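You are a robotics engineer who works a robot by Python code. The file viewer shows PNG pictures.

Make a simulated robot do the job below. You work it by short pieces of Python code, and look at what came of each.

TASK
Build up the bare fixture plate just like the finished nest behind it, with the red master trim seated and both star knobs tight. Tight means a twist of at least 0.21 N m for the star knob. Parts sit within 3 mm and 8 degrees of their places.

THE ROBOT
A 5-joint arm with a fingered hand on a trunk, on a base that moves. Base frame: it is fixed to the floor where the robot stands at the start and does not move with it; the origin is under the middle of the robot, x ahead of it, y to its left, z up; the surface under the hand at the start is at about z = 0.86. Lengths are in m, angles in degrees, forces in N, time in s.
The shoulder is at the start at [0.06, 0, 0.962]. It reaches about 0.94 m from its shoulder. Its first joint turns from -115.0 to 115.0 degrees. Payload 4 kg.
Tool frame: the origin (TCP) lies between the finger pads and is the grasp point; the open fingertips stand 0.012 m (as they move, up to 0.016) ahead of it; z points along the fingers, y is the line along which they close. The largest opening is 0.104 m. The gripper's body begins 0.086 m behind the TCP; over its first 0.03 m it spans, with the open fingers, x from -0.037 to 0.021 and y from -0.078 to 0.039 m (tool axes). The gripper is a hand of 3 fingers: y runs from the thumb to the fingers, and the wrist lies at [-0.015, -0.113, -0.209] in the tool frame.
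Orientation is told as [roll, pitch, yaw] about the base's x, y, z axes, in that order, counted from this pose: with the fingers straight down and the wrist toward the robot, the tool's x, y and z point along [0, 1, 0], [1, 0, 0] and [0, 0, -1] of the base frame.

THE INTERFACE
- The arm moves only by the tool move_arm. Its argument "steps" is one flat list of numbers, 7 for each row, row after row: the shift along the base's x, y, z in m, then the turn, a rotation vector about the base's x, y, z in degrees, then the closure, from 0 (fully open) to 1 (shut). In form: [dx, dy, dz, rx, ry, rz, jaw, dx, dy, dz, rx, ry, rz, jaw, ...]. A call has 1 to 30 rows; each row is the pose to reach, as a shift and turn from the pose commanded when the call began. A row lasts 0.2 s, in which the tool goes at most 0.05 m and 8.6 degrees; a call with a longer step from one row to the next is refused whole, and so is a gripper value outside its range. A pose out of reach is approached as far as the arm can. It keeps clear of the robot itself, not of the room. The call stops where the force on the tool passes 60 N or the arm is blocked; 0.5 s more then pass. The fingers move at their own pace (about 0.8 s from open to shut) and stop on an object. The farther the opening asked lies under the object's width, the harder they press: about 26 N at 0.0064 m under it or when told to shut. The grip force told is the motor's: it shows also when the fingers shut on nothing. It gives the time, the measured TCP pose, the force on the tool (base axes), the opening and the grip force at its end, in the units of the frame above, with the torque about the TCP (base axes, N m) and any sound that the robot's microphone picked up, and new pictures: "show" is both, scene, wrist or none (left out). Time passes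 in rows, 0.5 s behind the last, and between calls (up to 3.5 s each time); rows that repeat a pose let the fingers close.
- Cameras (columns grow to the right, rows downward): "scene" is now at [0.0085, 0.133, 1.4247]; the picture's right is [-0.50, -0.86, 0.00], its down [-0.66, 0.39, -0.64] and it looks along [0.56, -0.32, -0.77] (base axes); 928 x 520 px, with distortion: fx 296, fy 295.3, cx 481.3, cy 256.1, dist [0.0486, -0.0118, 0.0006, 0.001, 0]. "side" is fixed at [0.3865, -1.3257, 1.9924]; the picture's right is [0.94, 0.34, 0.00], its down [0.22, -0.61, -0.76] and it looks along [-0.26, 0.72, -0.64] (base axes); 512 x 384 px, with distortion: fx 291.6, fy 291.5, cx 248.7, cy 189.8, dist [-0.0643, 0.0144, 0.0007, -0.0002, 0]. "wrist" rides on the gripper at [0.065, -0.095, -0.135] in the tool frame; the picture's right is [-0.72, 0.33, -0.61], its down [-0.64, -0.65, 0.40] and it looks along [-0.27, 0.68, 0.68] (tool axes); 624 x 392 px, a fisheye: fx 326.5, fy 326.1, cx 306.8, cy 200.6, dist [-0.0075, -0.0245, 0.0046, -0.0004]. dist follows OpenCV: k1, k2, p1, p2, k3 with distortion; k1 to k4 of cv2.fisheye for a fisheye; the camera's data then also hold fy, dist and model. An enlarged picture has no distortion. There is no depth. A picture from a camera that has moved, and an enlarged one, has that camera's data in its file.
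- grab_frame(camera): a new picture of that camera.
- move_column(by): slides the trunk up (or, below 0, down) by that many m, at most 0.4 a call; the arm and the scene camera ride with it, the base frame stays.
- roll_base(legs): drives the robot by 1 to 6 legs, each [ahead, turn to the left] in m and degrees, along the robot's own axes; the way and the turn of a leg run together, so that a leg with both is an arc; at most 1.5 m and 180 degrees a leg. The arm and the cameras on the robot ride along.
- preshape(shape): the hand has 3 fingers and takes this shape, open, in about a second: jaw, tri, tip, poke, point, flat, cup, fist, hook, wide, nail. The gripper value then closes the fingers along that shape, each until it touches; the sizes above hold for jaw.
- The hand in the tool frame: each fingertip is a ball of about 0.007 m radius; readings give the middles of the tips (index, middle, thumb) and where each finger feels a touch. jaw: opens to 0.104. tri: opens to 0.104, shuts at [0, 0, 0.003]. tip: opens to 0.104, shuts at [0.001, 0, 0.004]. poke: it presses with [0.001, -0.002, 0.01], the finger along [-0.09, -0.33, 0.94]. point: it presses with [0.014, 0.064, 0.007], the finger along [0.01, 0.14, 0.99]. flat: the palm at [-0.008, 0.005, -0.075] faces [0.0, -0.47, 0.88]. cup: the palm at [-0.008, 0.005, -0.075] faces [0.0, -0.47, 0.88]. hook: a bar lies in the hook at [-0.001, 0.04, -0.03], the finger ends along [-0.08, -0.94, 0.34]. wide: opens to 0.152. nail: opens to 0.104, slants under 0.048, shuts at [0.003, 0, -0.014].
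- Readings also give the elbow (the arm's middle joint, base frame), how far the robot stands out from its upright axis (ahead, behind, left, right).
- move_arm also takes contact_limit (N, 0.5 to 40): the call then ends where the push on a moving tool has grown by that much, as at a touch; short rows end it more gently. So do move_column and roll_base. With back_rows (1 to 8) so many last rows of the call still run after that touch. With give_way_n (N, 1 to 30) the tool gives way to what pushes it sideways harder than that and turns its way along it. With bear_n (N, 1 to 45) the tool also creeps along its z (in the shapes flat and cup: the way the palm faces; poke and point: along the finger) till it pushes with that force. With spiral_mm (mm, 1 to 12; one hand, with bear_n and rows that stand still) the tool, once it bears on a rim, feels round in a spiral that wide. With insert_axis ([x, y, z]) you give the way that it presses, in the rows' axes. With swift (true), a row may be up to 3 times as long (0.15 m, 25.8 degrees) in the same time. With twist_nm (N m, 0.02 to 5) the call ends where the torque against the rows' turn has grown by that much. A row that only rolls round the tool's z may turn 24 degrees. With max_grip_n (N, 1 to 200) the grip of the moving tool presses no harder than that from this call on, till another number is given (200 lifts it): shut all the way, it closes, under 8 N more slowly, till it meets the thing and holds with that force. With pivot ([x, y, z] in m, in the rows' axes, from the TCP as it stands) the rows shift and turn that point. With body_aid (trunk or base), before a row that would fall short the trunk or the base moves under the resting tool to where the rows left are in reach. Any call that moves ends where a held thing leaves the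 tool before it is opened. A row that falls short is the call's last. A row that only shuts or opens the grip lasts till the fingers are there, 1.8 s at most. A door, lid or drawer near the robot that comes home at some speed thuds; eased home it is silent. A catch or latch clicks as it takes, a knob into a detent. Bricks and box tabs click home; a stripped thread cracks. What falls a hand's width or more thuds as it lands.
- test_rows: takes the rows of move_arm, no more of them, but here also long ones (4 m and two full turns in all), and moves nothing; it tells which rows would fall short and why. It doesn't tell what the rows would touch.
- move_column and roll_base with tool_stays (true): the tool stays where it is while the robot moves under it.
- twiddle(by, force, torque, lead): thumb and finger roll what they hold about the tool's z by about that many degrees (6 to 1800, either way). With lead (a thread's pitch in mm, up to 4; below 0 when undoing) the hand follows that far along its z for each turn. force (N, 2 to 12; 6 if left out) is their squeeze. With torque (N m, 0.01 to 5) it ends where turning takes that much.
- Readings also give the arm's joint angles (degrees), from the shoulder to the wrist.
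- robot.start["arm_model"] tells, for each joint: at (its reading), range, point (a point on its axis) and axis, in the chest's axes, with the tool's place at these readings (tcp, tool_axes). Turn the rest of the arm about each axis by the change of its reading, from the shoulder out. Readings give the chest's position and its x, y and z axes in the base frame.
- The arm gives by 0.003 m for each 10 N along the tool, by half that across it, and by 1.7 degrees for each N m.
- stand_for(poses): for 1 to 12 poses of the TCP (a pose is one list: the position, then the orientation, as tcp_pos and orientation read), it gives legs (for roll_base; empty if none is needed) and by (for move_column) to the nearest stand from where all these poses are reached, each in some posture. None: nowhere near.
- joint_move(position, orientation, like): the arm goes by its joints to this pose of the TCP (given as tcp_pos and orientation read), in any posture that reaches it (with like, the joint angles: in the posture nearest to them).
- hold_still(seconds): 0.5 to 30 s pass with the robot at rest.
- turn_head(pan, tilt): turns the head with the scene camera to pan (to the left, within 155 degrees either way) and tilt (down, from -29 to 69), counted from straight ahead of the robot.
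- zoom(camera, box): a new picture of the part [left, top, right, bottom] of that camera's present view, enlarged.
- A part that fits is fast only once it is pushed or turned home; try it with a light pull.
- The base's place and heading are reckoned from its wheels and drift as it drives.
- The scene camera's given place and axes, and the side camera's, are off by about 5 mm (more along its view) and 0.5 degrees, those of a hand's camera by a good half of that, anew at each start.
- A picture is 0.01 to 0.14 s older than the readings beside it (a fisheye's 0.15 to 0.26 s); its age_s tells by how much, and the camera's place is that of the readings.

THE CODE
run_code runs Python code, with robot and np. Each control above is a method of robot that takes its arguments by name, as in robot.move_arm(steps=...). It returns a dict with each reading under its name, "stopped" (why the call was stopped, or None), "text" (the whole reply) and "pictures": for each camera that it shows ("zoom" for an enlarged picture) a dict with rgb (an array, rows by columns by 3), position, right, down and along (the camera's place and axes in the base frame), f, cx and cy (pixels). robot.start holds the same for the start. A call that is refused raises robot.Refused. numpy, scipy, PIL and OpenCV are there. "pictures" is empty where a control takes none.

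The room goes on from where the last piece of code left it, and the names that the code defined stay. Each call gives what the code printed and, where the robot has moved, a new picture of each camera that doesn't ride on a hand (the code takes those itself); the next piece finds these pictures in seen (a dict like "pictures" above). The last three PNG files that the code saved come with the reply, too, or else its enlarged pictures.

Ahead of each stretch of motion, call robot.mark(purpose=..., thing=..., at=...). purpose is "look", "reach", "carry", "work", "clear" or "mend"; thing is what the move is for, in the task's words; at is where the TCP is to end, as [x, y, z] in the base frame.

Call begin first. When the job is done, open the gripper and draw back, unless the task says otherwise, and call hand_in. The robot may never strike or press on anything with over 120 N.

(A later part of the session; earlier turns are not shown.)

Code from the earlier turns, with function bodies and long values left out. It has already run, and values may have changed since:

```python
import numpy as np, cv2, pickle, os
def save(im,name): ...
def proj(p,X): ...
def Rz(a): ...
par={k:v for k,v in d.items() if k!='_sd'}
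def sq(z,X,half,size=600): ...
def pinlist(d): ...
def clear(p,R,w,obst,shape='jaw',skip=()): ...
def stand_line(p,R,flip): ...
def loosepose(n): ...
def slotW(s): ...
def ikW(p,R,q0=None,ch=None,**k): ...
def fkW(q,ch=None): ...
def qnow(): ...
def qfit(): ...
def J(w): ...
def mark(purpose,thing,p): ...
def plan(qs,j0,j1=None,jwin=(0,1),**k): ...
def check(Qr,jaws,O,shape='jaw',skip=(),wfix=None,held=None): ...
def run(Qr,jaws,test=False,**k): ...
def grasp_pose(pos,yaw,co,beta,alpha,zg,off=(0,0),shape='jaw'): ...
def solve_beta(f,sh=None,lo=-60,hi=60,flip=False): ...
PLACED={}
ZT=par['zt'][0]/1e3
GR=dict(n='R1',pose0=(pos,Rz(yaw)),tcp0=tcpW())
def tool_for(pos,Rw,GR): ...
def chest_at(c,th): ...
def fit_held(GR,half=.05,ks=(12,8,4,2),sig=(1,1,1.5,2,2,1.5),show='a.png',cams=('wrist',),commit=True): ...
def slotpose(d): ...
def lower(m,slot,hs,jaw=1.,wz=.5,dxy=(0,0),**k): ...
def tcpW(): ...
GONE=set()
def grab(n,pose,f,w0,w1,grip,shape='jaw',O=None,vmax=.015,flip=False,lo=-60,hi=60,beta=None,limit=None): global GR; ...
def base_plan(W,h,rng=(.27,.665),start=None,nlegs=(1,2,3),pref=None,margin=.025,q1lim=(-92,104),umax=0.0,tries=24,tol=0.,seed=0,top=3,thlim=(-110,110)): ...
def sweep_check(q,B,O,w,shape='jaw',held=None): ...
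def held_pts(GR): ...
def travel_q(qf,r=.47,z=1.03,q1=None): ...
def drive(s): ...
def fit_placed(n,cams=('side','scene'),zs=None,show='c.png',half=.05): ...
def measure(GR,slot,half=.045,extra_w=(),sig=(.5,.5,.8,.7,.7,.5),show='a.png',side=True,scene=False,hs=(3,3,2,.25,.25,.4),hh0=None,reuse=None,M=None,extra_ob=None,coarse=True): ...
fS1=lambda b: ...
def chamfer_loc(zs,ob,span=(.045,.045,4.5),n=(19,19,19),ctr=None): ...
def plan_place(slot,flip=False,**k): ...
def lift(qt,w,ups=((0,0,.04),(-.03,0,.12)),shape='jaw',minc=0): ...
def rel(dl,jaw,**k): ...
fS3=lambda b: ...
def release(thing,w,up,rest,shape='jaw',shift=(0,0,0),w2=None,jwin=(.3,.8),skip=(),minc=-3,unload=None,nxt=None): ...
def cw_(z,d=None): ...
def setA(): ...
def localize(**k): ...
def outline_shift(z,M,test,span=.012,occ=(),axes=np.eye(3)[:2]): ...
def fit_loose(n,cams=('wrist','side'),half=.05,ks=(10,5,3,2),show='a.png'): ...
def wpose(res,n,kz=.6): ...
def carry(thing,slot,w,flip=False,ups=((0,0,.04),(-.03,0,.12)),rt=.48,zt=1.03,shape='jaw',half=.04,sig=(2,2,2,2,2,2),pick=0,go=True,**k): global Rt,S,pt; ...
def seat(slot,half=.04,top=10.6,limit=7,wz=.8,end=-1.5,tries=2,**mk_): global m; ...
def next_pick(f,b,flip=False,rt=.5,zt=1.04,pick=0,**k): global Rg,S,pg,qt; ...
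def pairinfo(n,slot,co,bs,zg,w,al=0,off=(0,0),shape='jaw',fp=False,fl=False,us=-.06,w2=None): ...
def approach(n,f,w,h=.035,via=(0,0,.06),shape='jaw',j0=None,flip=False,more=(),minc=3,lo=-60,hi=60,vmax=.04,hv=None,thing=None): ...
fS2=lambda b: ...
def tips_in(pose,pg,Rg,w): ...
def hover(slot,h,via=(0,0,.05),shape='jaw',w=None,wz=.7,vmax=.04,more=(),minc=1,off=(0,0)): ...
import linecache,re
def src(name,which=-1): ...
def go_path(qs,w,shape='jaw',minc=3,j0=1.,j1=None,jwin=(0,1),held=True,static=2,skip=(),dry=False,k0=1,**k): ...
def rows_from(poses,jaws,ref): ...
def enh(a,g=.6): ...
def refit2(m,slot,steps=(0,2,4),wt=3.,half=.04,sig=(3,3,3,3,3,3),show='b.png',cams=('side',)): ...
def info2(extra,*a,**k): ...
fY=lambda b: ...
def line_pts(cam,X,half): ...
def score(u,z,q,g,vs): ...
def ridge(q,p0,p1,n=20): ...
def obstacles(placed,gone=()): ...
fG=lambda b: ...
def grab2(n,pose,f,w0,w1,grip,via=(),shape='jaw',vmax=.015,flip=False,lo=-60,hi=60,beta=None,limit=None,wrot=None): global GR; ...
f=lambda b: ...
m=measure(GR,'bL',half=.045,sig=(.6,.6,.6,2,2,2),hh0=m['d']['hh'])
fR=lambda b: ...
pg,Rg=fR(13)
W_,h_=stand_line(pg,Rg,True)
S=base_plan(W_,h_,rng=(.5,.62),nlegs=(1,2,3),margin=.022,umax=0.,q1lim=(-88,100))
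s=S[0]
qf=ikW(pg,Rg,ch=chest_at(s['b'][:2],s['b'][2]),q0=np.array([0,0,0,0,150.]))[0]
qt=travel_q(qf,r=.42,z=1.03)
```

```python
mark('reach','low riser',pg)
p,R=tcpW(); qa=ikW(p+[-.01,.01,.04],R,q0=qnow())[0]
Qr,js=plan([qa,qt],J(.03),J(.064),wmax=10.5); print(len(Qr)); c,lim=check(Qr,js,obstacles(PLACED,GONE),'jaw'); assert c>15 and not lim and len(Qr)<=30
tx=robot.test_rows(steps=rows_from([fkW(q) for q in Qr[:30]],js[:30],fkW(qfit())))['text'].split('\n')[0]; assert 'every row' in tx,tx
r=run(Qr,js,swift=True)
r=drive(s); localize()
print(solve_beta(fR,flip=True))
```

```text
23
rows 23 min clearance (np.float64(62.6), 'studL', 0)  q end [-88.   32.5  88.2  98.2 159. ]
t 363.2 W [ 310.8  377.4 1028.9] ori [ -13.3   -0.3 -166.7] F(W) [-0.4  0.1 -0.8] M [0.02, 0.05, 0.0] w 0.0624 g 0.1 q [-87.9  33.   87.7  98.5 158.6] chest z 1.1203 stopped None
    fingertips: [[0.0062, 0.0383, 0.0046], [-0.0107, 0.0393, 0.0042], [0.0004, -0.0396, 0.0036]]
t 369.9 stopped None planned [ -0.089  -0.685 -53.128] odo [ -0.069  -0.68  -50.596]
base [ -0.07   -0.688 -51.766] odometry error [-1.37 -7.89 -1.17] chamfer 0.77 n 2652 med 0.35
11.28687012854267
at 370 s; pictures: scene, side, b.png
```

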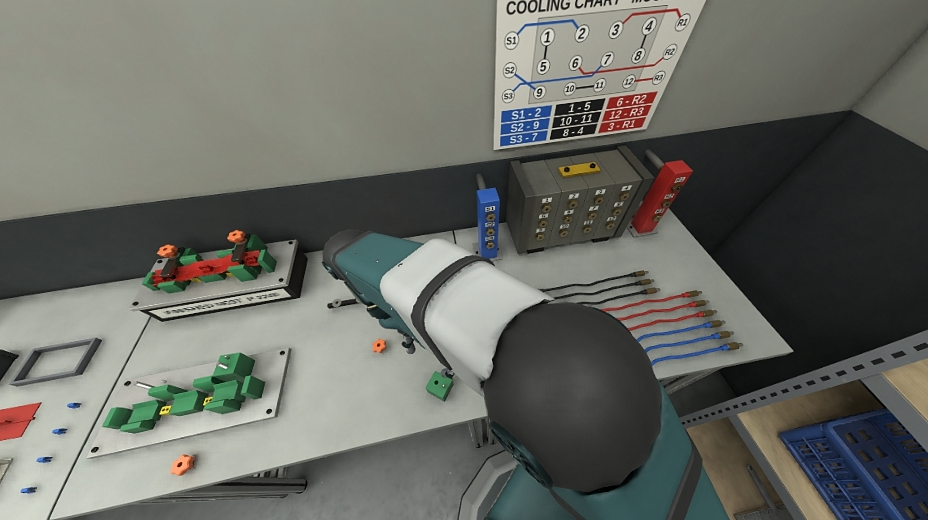

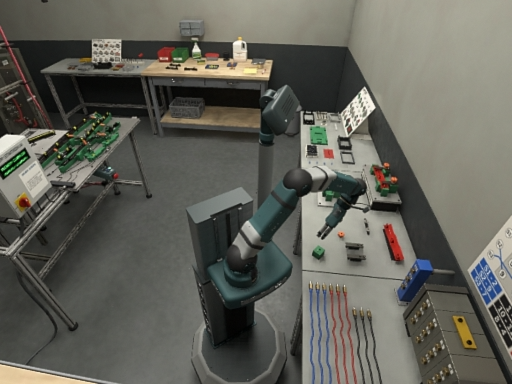

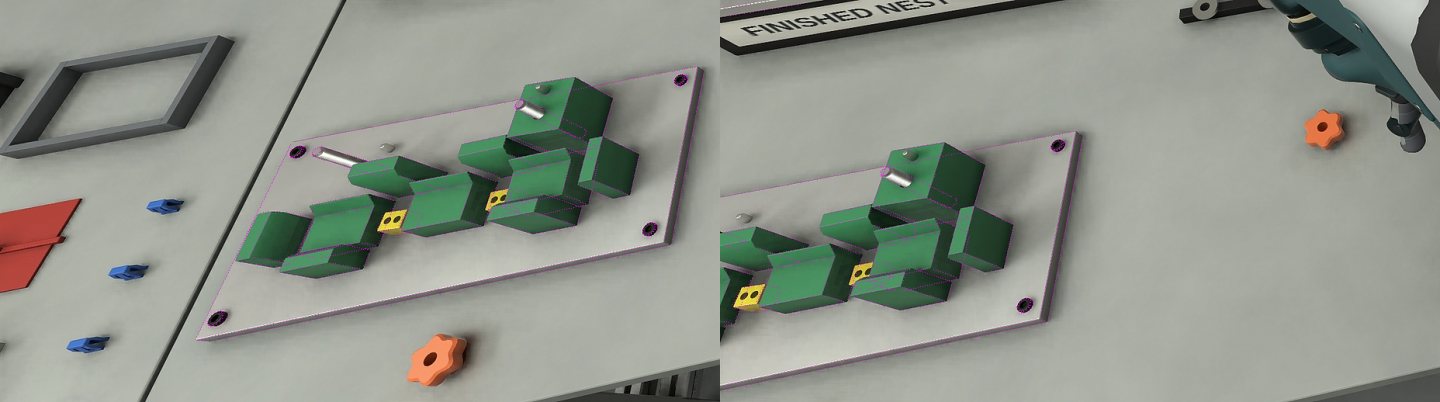

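```python
r=approach('R2',fR,.062,h=.032,via=(0,0,.04),flip=True)
res,zs=fit_loose('R2',half=.055)
pose=wpose(res,'R2')
ims=[]
for z in zs:
    o=res[z['cam']]; pos=np.array([o[0]/1e3,o[1]/1e3,ZT+o[3]/1e3]); q=sq(cw_(z),pos+[0,0,.03],.04); im=q['rgb'].copy()
    for dx,dz in((.0129,.0378),(.0129,.048),(-.006,.0378)):
        x_,y_=proj(q,pos+Rz(o[2])@[dx,0,dz])[0]; cv2.circle(im,(int(x_),int(y_)),3,(255,0,255),-1)
    ims.append(im)
save(np.hstack(ims),'b.png')
```

```text
rows 6 min clearance (np.float64(18.8), 'R2', 5)  q end [-88.9  40.4  93.2  84.8 161.6]
beta 11.3 q [-88.9  43.9  93.2  81.3 161.6] at grasp [(np.float64(22.3), 'table'), (np.float64(98.8), 'C1'), (np.float64(100.1), 'C2'), (np.float64(108.7), 'K2')]
t 371.5 W [ 299.4 -487.2  925.7] ori [ -11.3    0.2 -128.3] F(W) [0.  0.  0.5] M [0.02, 0.02, 0.04] w 0.0615 g 0.0 q [-89.1  40.5  93.4  84.3 161.6] chest z 1.1191 stopped None
    fingertips: [[0.0057, 0.0382, 0.0039], [-0.0106, 0.038, 0.0039], [0.0001, -0.0384, 0.0037]]
wrist [ 296.17 -489.81 -128.34   -0.84] delta [-2.44 -1.91  0.17] {(0, 'R2'): (274, 0.22)}
side [ 298.64 -487.65 -128.33    0.  ] delta [0.03 0.25 0.18] {(0, 'R2'): (54, 0.08)}
at 372 s; pictures: scene, side, a.png, b.png
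```

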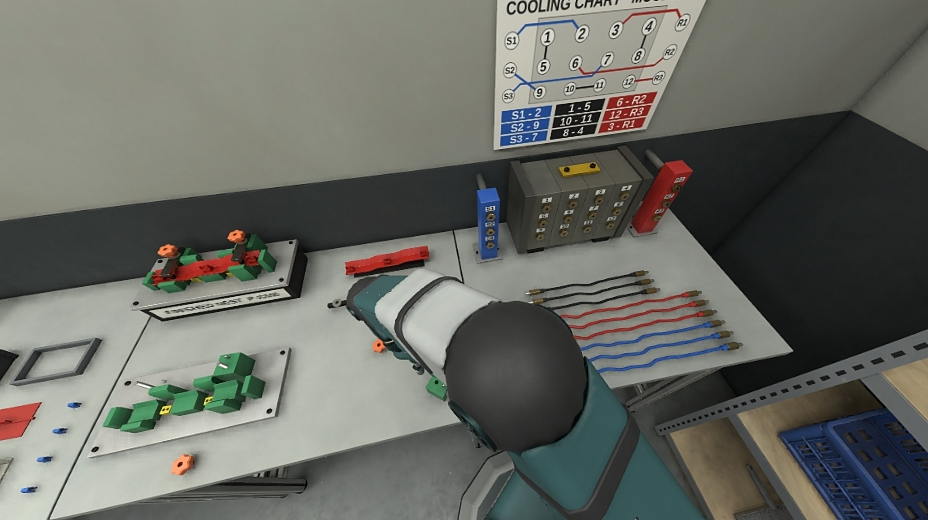

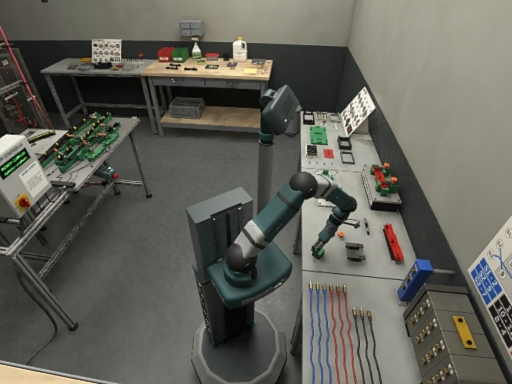

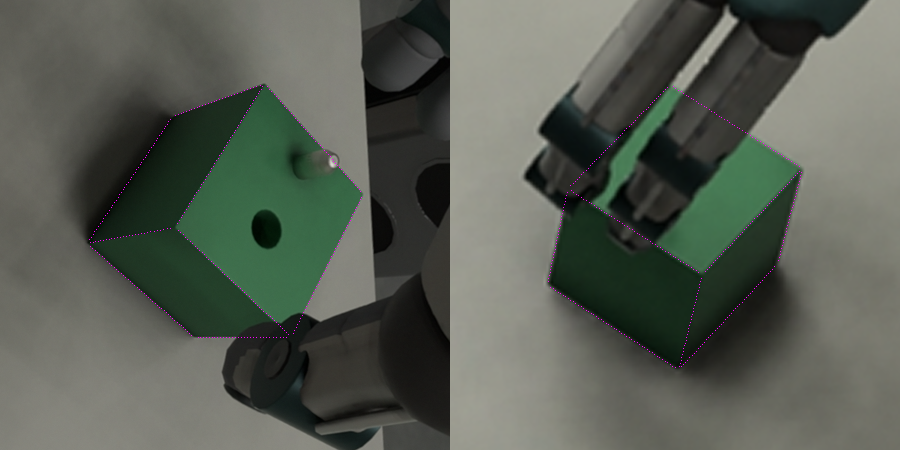

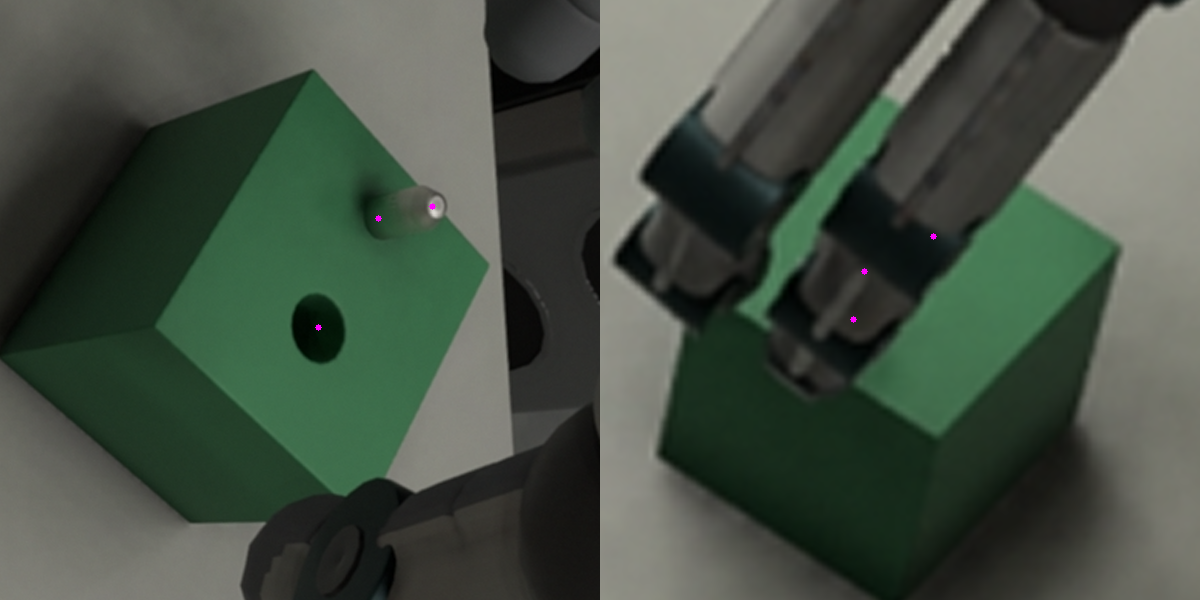

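```python
f=lambda b:grasp_pose(*pose,0,b,0,.0312)
print(tips_in(pose,*f(11.3),.044))
r=grab('R2',pose,f,.062,.056,20,flip=True)
x=fit_held(GR,half=.05,ks=(16,8,4,2),sig=(2,2,2,2,2,2),commit=False)
```

```text
[[ 29.    6.8  29.5]
 [ 29.   -9.4  32.8]
 [-29.    1.   31.2]]
beta 11.5 q [-88.8  43.6  93.9  81.  161.3] [ 0.01  0.01 -0.01]
t 373.9 W [ 296.3 -492.5  893.4] ori [ -11.4   -0.1 -128.5] F(W) [-0.1 -0.6  0.2] M [-0.02, 0.02, 0.02] w 0.0386 g 19.8 q [-88.8  43.4  94.4  80.7 161.5] chest z 1.1191 stopped None
    fingertips: [[0.0067, 0.0247, 0.0043], [-0.0106, 0.0259, 0.004], [0.0003, -0.0274, 0.0031]] | touch: [[0.0065, 0.0211, 0.0036], [-0.0114, 0.0211, 0.0046], [-0.0001, -0.0231, 0.0036]]
err [-1.19 -1.67 -1.37] [-0.12 -0.03 -0.13]
in-hand change [ 1.01  0.98  0.73  0.09 -0.45  1.3 ] [0.02 0.04 0.07 0.04 0.05 0.04] {(0, 'R2'): (225, 0.13)}
at 374 s; pictures: scene, side, a.png
```

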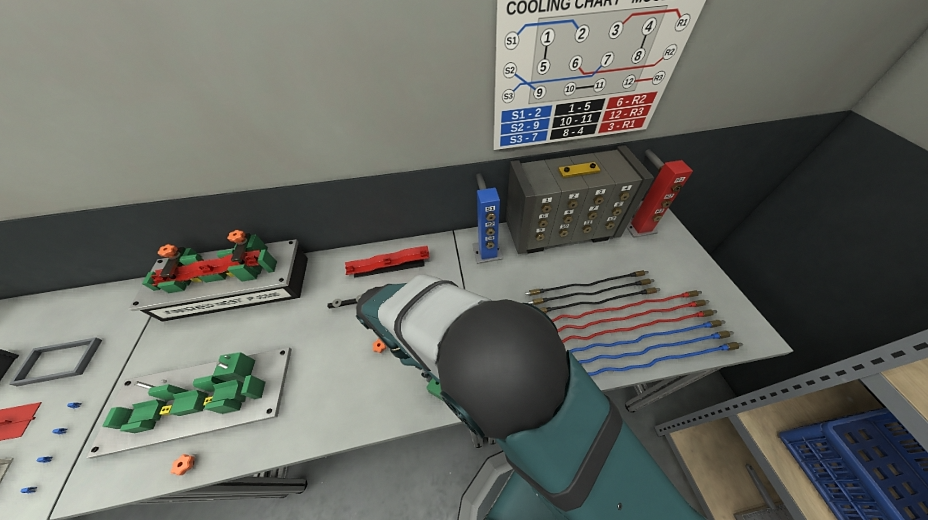

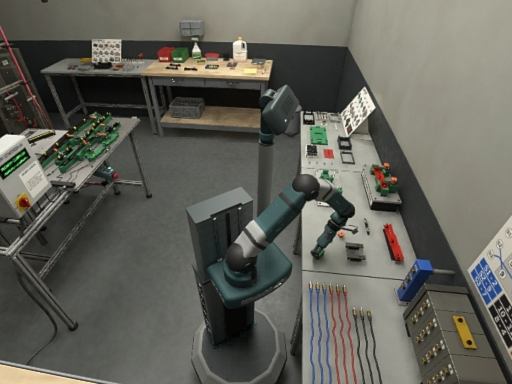

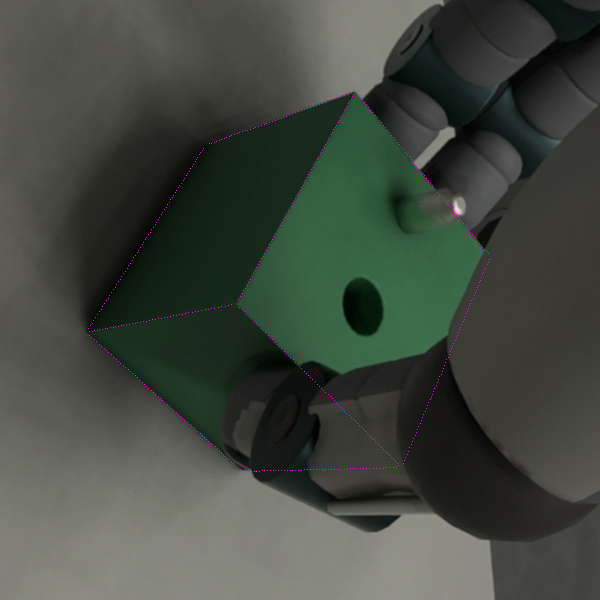

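```python
x=fit_held(GR,half=.05,ks=(8,4,2),sig=(2,2,2,2,2,2))
kp=dict(rng=(.4,.58),pref=lambda b,r:.2*abs(b[2]+88),nlegs=(2,),margin=.02,umax=0.,q1lim=(-88,100))
S,pt,Rt=plan_place('rL',False,**kp); s=S[0]; mark('carry','low riser',pt)
qf=ikW(pt,Rt,ch=chest_at(s['b'][:2],s['b'][2]),q0=np.zeros(5))[0]; qt=travel_q(qf,r=.5,z=1.05); print(qf.round(1),qt.round(1))
c=sweep_check(qt,s['B'],obstacles(PLACED,GONE),.044,'jaw',held=held_pts(GR)); assert c[0]>35
p,R=tcpW(); qs=[ikW(p+np.array(u),R,q0=qnow())[0] for u in ((0,0,.04),(0,0,.10))]
Qr,js=plan([*qs,qt],1.,wmax=9.5); print(len(Qr)); c,lim=check(Qr[1:],js[1:],obstacles(PLACED,GONE),'jaw',wfix=.044,held=held_pts(GR)); assert c>15 and not lim and len(Qr)<=30
tx=robot.test_rows(steps=rows_from([fkW(q) for q in Qr[:30]],js[:30],fkW(qfit())))['text'].split('\n')[0]; assert 'every row' in tx,tx
r=run(Qr,js,swift=True); assert not r['stopped']
x=fit_held(GR,half=.05,ks=(16,8,4,2),sig=(2,2,2,2,2,2))
```

```text
in-hand change [ 1.01  0.97  0.71  0.09 -0.46  1.3 ] [0.02 0.04 0.07 0.04 0.05 0.04] {(0, 'R2'): (225, 0.13)}
0 cost 1.79 legs [[-0.348, -32.426], [-0.699, -3.542]] end [ -0.244   0.328 -88.   ] r 0.580 q1 -74 clear 0.037
1 cost 3.36 legs [[-0.387, 110.458], [0.937, 27.847]] end [-0.119  0.177 86.273] r 0.449 q1 100 clear 0.041
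[-74.3  49.4  79.9  12.4 -17.8] [-74.3   7.9 120.7  13.2 -17.8]
sweep clearance (np.float64(112.8), 'held-G1') tcp u 0.24..0.42 v -0.54..0.15 z 1.050
24
rows 23 min clearance (np.float64(58.0), 'table', 0)  q end [-74.3   7.9 120.7  13.2 -17.8]
t 379.1 W [ 428.7 -542.8 1051.5] ori [-10.8   0.2  36.4] F(W) [ 0.6 -0.8 -0.4] M [-0.03, 0.02, 0.01] w 0.0366 g 20.2 q [-74.3   7.8 120.5  13.4 -17.8] chest z 1.1191 stopped None
    fingertips: [[0.0067, 0.0247, 0.0043], [-0.0112, 0.0251, 0.0038], [0.0003, -0.0274, 0.0031]] | touch: [[0.0064, 0.0212, 0.0037], [-0.011, 0.02, 0.0035], [0.0002, -0.0228, 0.0027]]
in-hand change [ 0.42  0.09  0.55  0.06 -1.63 -0.4 ] [0.02 0.04 0.07 0.04 0.03 0.03] {(0, 'R2'): (244, 0.14)}
at 379 s; pictures: scene, side, a.png
```

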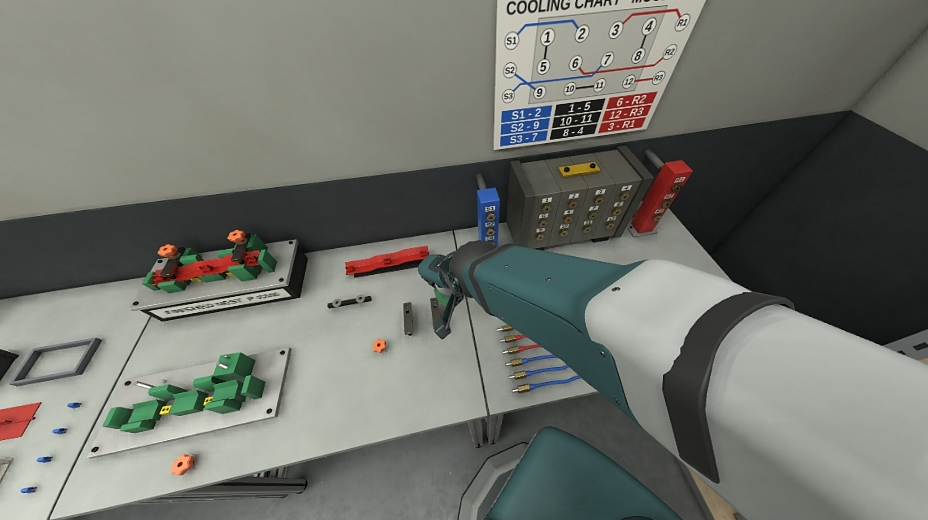

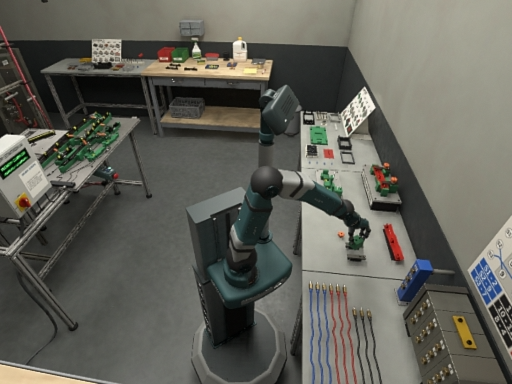

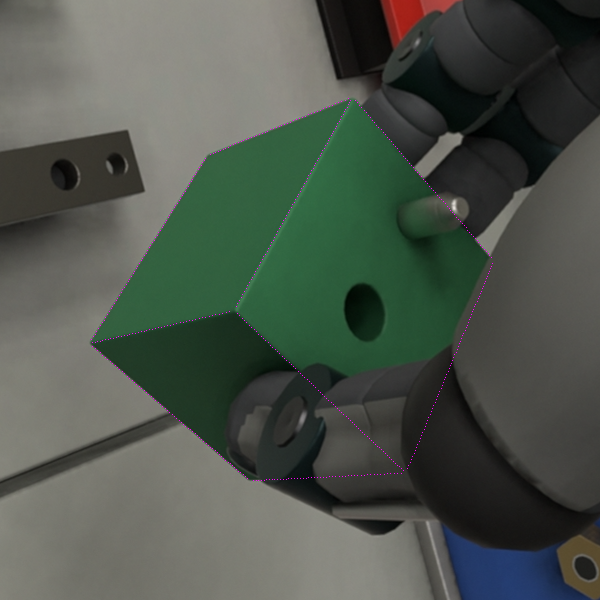

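```python
kp.update(rng=(.4,.56),thlim=(-100,-76),top=1)
S,pt,Rt=plan_place('rL',False,**kp); r=drive(S[0]); localize()
x=fit_held(GR,half=.05,ks=(12,8,4,2),sig=(2,2,2,2,2,2))
ps,ys=slotW('rL'); pt,Rt=tool_for(ps,Rz(ys),GR); q,e,rr=ikW(pt,Rt,tool=GR['t'],q0=qnow()); print(q.round(1),rr.round(2),clear(pt,Rt,.042,obstacles(PLACED,GONE)))
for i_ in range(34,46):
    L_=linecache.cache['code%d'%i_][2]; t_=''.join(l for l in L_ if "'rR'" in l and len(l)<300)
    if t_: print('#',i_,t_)
```

```text
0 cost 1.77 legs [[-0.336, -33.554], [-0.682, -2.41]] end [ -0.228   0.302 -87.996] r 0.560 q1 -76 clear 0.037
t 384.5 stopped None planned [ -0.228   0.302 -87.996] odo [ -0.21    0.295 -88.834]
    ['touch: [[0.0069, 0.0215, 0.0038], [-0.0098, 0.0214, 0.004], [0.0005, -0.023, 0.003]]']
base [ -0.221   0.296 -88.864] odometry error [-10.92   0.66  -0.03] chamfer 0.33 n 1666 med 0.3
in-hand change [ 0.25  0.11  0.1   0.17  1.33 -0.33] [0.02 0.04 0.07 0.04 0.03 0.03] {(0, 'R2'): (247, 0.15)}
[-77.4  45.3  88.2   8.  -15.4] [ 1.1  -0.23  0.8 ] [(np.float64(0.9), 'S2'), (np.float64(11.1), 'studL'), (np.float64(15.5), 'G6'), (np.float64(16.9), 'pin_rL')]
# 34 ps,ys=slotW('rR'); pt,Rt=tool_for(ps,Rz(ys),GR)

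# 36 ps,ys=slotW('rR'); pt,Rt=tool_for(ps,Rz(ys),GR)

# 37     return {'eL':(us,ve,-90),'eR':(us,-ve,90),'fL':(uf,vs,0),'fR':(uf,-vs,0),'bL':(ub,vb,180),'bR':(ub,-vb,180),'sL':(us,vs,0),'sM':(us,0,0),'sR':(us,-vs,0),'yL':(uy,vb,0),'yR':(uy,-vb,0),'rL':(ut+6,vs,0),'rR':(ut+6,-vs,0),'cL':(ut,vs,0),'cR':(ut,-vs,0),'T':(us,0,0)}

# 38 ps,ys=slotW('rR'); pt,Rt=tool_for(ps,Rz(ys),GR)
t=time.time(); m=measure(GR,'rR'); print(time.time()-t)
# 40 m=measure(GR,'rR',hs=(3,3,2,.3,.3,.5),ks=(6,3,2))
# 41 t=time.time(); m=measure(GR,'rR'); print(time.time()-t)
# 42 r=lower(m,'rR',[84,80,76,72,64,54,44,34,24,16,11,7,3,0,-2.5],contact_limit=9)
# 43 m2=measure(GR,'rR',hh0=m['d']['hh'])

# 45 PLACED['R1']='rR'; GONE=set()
at 384 s; pictures: scene, side, b.png, a.png
```

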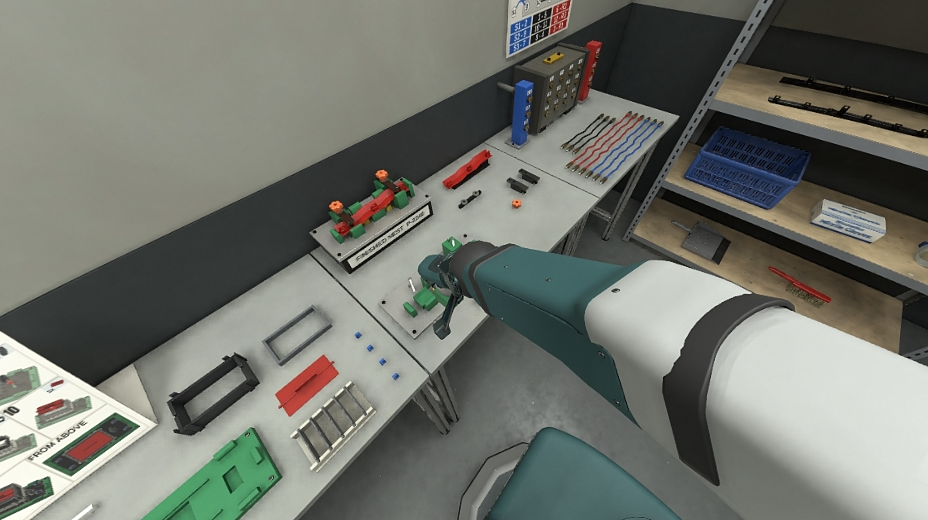

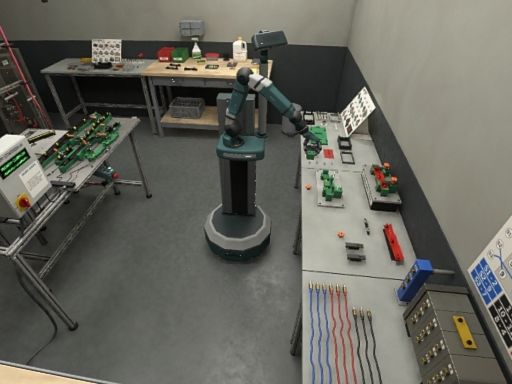

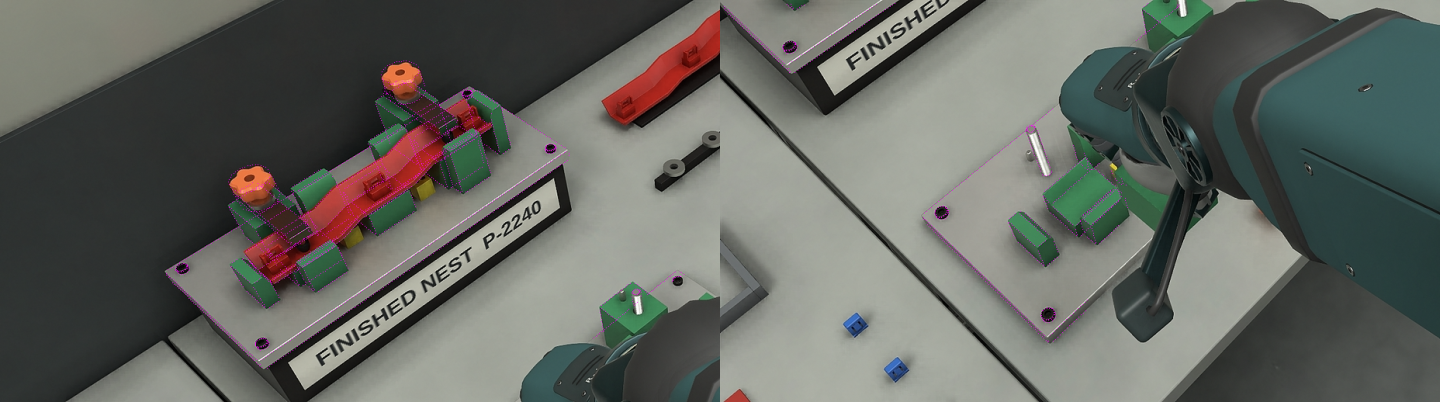

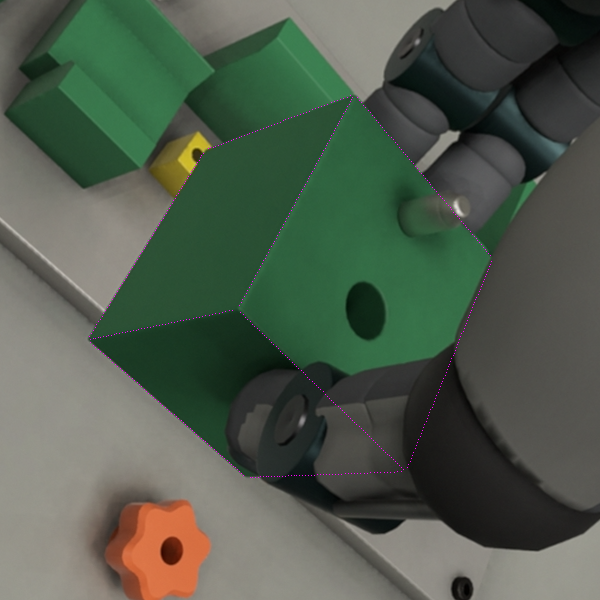

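```python
r=hover('rL',.068,via=(-.015,.003,.035),w=.044,off=(-.002,0))
m=measure(GR,'rL',half=.05,sig=(.4,.4,.5,.8,.8,.8))
```

```text
residual rot [ 0.8  -0.17  1.19]
rows 8 min clearance (np.float64(15.9), 'held-G6', 7)  q end [-77.4  38.4  87.8  15.3 -15.9]
t 386.5 W [432.8 105.2 975.9] ori [-9.7 -0.2  1. ] F(W) [ 0.7  0.9 -1.2] M [0.01, 0.0, 0.0] w 0.0359 g 19.7 q [-77.5  38.4  87.7  15.5 -15.9] chest z 1.1192 stopped None
    fingertips: [[0.007, 0.025, 0.0038], [-0.0102, 0.025, 0.004], [0.0003, -0.0274, 0.0031]] | touch: [[0.0069, 0.0212, 0.0036], [-0.0093, 0.021, 0.0044], [-0.0001, -0.0228, 0.003]]
x [ 0.    0.12  0.11  0.06 -0.02  0.03] hh [1.16 0.09 0.49 0.03 0.39 0.13] side [-0.03 -0.3 ] {'wrist': (3630, 0.59), 'wrist*': (340, 0.12), 'side': (858, 0.26), 'side*': (57, 0.15)}
OFFSET from seat mm [-1.11 -0.33 68.57] rot [0.99 0.53 1.36]
at 387 s; pictures: scene, side, a.png
```

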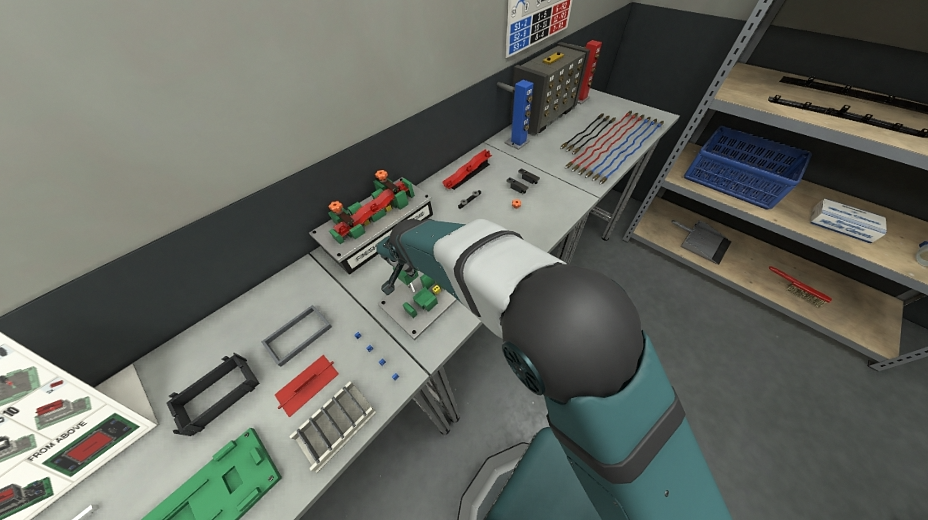

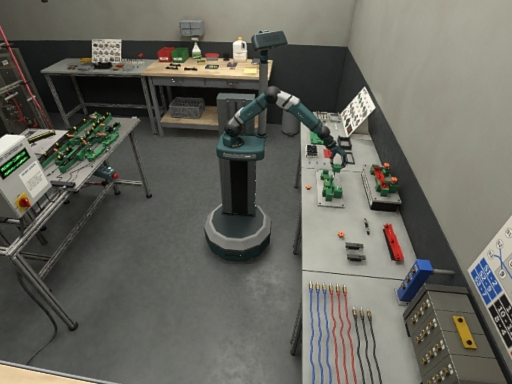

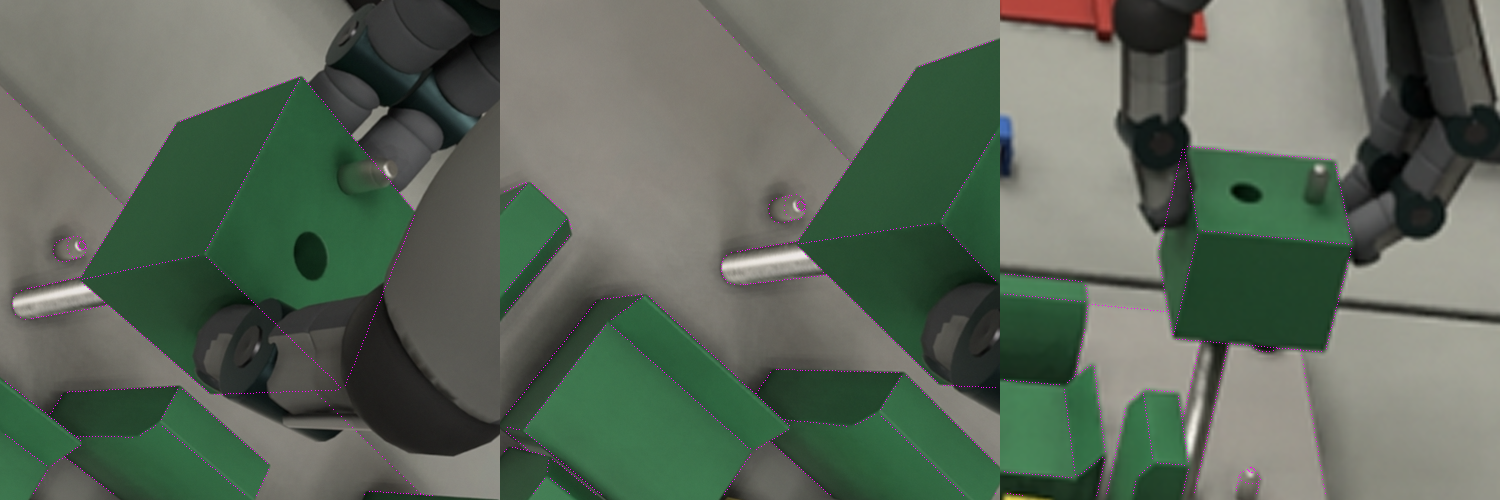

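```python
r=lower(m,'rL',[66,64,62.5,61,59,55,48,40,32,24,16,11,7,4,2,.5],wz=.5,contact_limit=7)
m=measure(GR,'rL',half=.05,sig=(1,1,1,1.5,1.5,1.5),hh0=m['d']['hh'])
```

```text
residual rot [ 0.52 -0.11  1.55] q [-77.4  45.   88.7   7.3 -16.2]
t 388.4 W [434.5 104.7 967.8] ori [-9.9 -1.1  1.1] F(W) [-0.9  0.2  2.9] M [-0.03, 0.01, 0.04] w 0.0359 g 19.9 q [-77.6  39.   88.2  13.5 -15.9] chest z 1.1191 stopped stopped in row 7: the force on the tool changed by as much as was asked; the commanded pose now lies on the row's line, as far along as the tool got
    fingertips: [[0.007, 0.025, 0.0038], [-0.0092, 0.0266, 0.0046], [0.0003, -0.0274, 0.0031]] | touch: [[0.0074, 0.0208, 0.0038], [-0.0104, 0.0213, 0.0047], [0.0, -0.0231, 0.0036]] | stopped in row 7: the force on the tool changed by as much as was asked; the commanded pose now lies on the row's line, as far along as the tool got
by readings: offset [ 1.14 -1.   60.43] rot [ 0.74 -0.4   1.4 ]
x [-0.09  0.2  -0.07  0.37 -0.41 -0.12] hh [2.28 2.46 1.92 0.07 0.36 0.2 ] side [ 0.05 -0.27] {'wrist': (3542, 0.59), 'wrist*': (351, 0.15), 'side': (860, 0.24), 'side*': (57, 0.12)}
OFFSET from seat mm [ 2.25  1.07 61.95] rot [ 0.37 -0.05  1.52]
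at 388 s; pictures: scene, side, a.png
```

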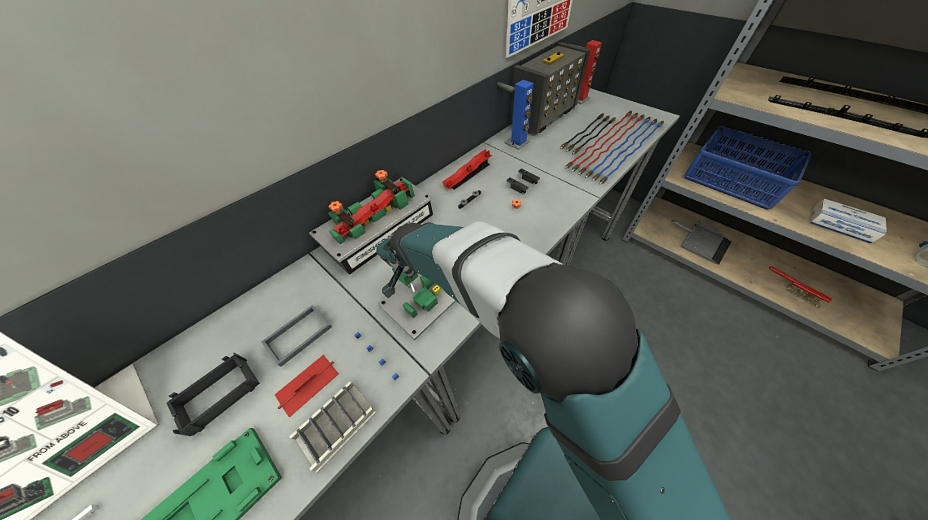

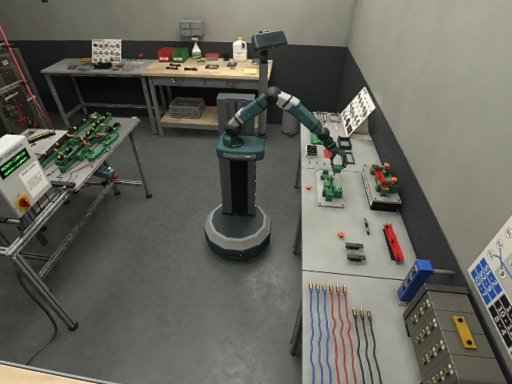

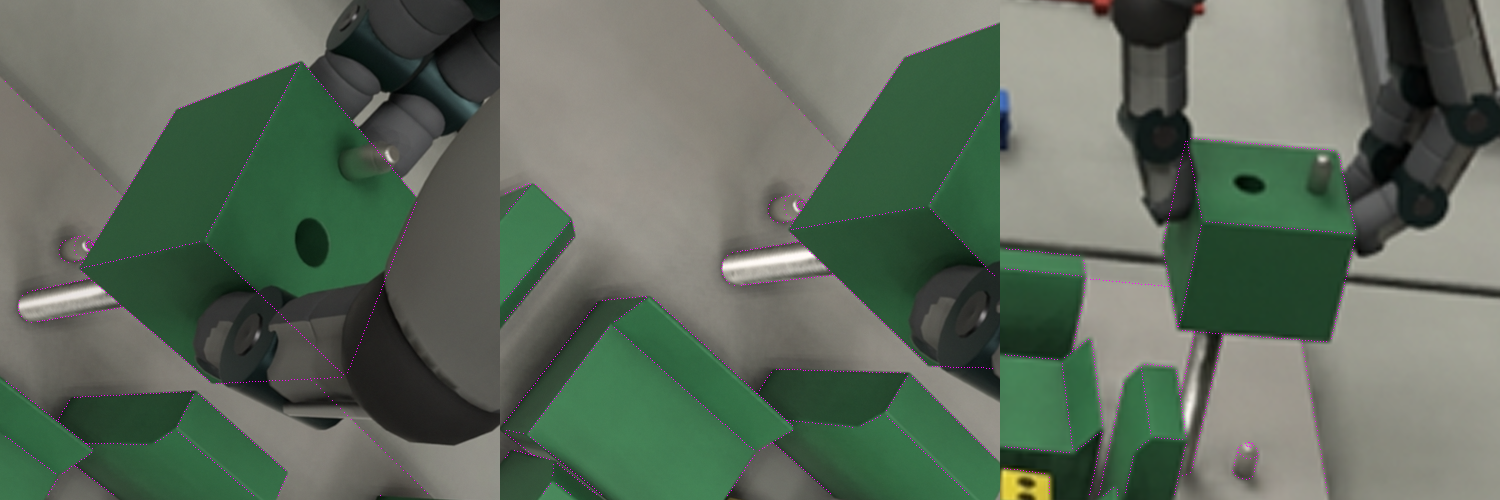

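```python
r=rel([(-.8,-.3,.3),(-1.6,-.6,.3),(-2.3,-.9,.2),(-2.5,-1.0,-.3),(-2.5,-1.0,-1.5),(-2.5,-1.0,-3),(-2.5,-1.0,-6),(-2.5,-1.0,-10)],1.,contact_limit=5)
m=measure(GR,'rL',half=.05,sig=(1,1,1,1.5,1.5,1.5),hh0=m['d']['hh'])
```

```text
t 390.4 W [432.3 104.9 958.1] ori [-9.9 -1.2  1. ] F(W) [ 0.7  0.6 -0.3] M [0.02, 0.01, 0.02] w 0.036 g 20.0 q [-77.5  39.5  89.3  11.9 -15.9] chest z 1.1192 stopped None
    fingertips: [[0.007, 0.025, 0.0038], [-0.0092, 0.0266, 0.0046], [0.0003, -0.0274, 0.0031]] | touch: [[0.007, 0.0203, 0.0049], [-0.0098, 0.0208, 0.0037], [0.0002, -0.0225, 0.0032]]
x [ 0.03  0.    0.16 -0.12 -0.4   0.18] hh [2.09 2.15 2.19 0.09 0.46 0.21] side [-0.01 -0.26] {'wrist': (3510, 0.59), 'wrist*': (379, 0.14), 'side': (868, 0.25), 'side*': (56, 0.76)}
OFFSET from seat mm [ 0.    0.67 52.31] rot [-0.04 -0.22  1.34]
at 390 s; pictures: scene, side, a.png
```

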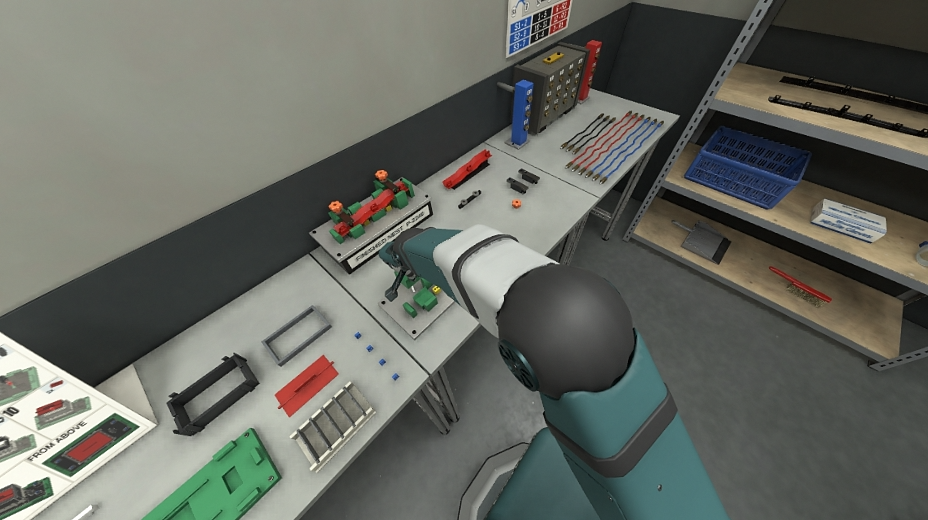

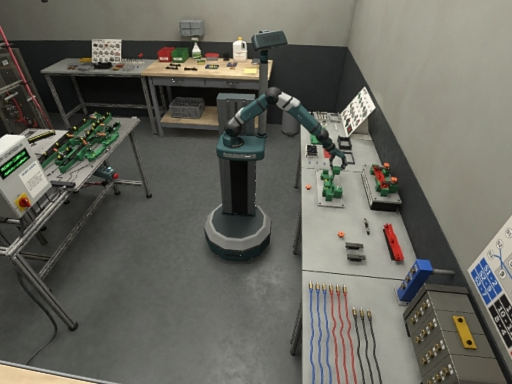

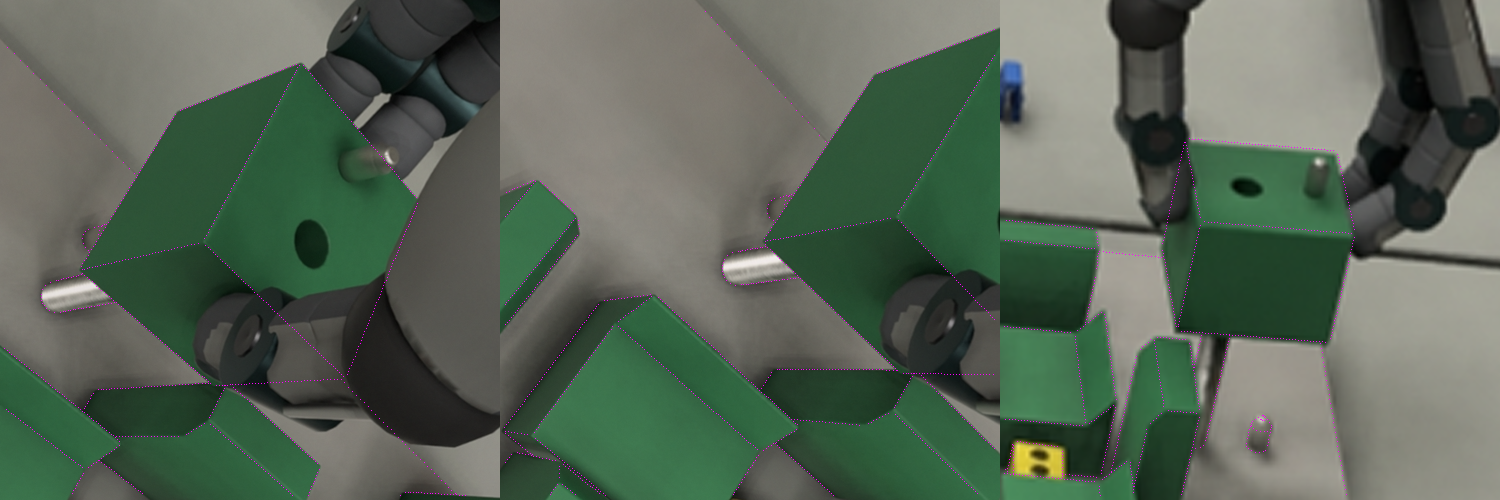

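```python
r=lower(m,'rL',[48,43,38,33,28,23,18,14,11,8,5,3,1.5,.5],wz=.5,dxy=(0,.3),contact_limit=7)
m=measure(GR,'rL',half=.05,sig=(1,1,1,1.5,1.5,1.5),hh0=m['d']['hh'])
```

```text
residual rot [ 0.23 -0.05  0.69] q [-77.2  45.   89.1   6.8 -15.4]
t 393.4 W [432.6 105.5 906.1] ori [-9.8 -0.9  0.7] F(W) [-0.5 -0.1  0.4] M [-0.02, 0.01, -0.02] w 0.0359 g 19.8 q [-77.4  44.9  89.1   7.  -15.6] chest z 1.1192 stopped None
    fingertips: [[0.007, 0.025, 0.0038], [-0.0092, 0.0266, 0.0046], [0.0007, -0.0285, 0.0025]] | touch: [[0.0069, 0.0211, 0.0037], [-0.0094, 0.0212, 0.0044], [0.001, -0.0234, 0.0034]]
by readings: offset [0.11 1.38 0.38] rot [0.12 0.12 0.99]
x [ 0.23 -0.19 -0.24  0.28  0.57  0.3 ] hh [2.17 0.39 2.96 0.16 0.44 0.21] side [ 0.01 -0.25] {'wrist': (3436, 0.64), 'wrist*': (472, 0.24), 'side': (969, 0.28), 'side*': (38, 0.94)}
OFFSET from seat mm [-0.14  0.28  1.34] rot [0.77 0.33 0.66]
at 393 s; pictures: scene, side, a.png
```

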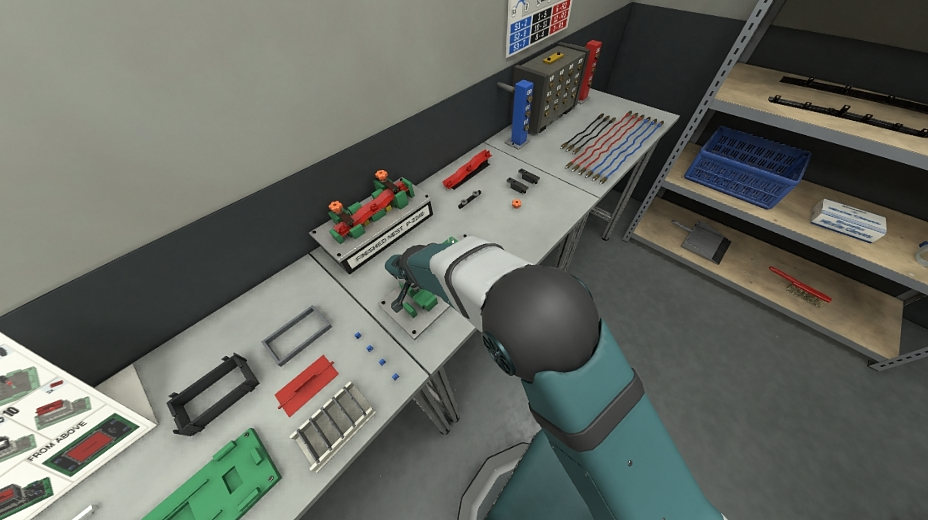

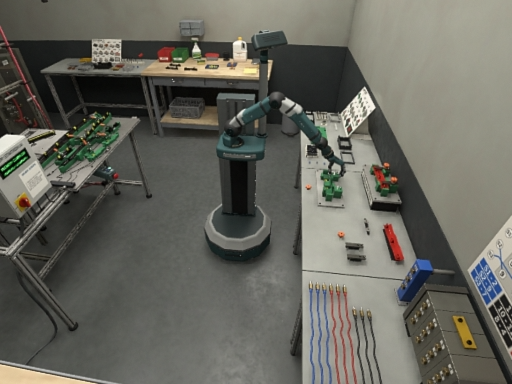

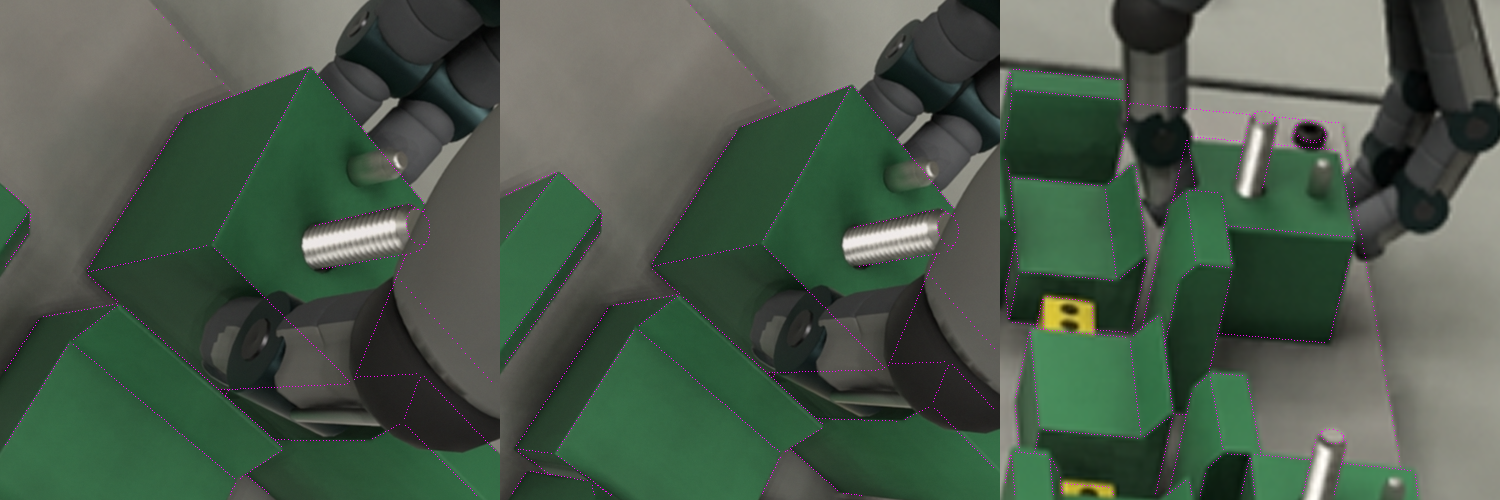

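```python
PLACED['R2']='rL'
print(loosepose('T'),slotW('T'))
fT=lambda b:grasp_pose(*loosepose('T'),0,b,3.3,.018,off=(-.0043,0))
s=next_pick(fT,0,rng=(.58,.635),nlegs=(1,2,3),margin=.02,umax=0.,q1lim=(-82,100),rt=.5,zt=1.05)
r=release('low riser',.050,(0,0,.055),[qt],shift=(.001,0,.001),w2=.03,jwin=(.5,1),skip=('R2',),minc=2)
fit_placed('R2')
```

```text
(array([ 0.6716, -0.3823,  0.882 ]), np.float64(-0.7)) (array([0.382 , 0.0266, 0.899 ]), np.float64(-0.722507770507835))
0 cost 1.02 legs [[0.638, 17.923]] end [ -0.113  -0.33  -71.201] r 0.635 q1 -71 clear 0.120
1 cost 1.12 legs [[0.223, 11.001], [0.414, 1.27]] end [ -0.107  -0.328 -76.853] r 0.635 q1 -76 clear 0.116
2 cost 1.24 legs [[0.121, 6.859], [0.151, 4.348], [0.364, 1.007]] end [ -0.107  -0.328 -76.91 ] r 0.635 q1 -76 clear 0.116
pick q [-70.5  59.9  61.3  18.6  -0. ]
sweep clearance (np.float64(116.6), 'studR') tcp u 0.26..0.41 v -0.38..0.06 z 1.050
rows 8 min clearance (np.float64(17.1), 'studL', 0)  q end [-70.5   7.  122.9   9.8  -0. ]
t 395.9 W [ 256.9   89.8 1052.2] ori [  0.1  -3.7 -18.6] F(W) [0.  0.1 0. ] M [0.01, 0.01, 0.02] w 0.0303 g 0.1 q [-70.5   6.4 123.6   9.4   0.1] chest z 1.1192 stopped None
    fingertips: [[0.0049, 0.0198, 0.003], [-0.0108, 0.0211, 0.0036], [0.0, -0.0191, 0.0025]]
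R2 in rL du,dv,dyaw,dz [ 0.19 -0.42  0.4   0.11] sd [0.09 0.05 0.09 0.13] {'side': (38, 0.11), 'scene': (132, 0.13)}
at 396 s; pictures: scene, side, c.png
```

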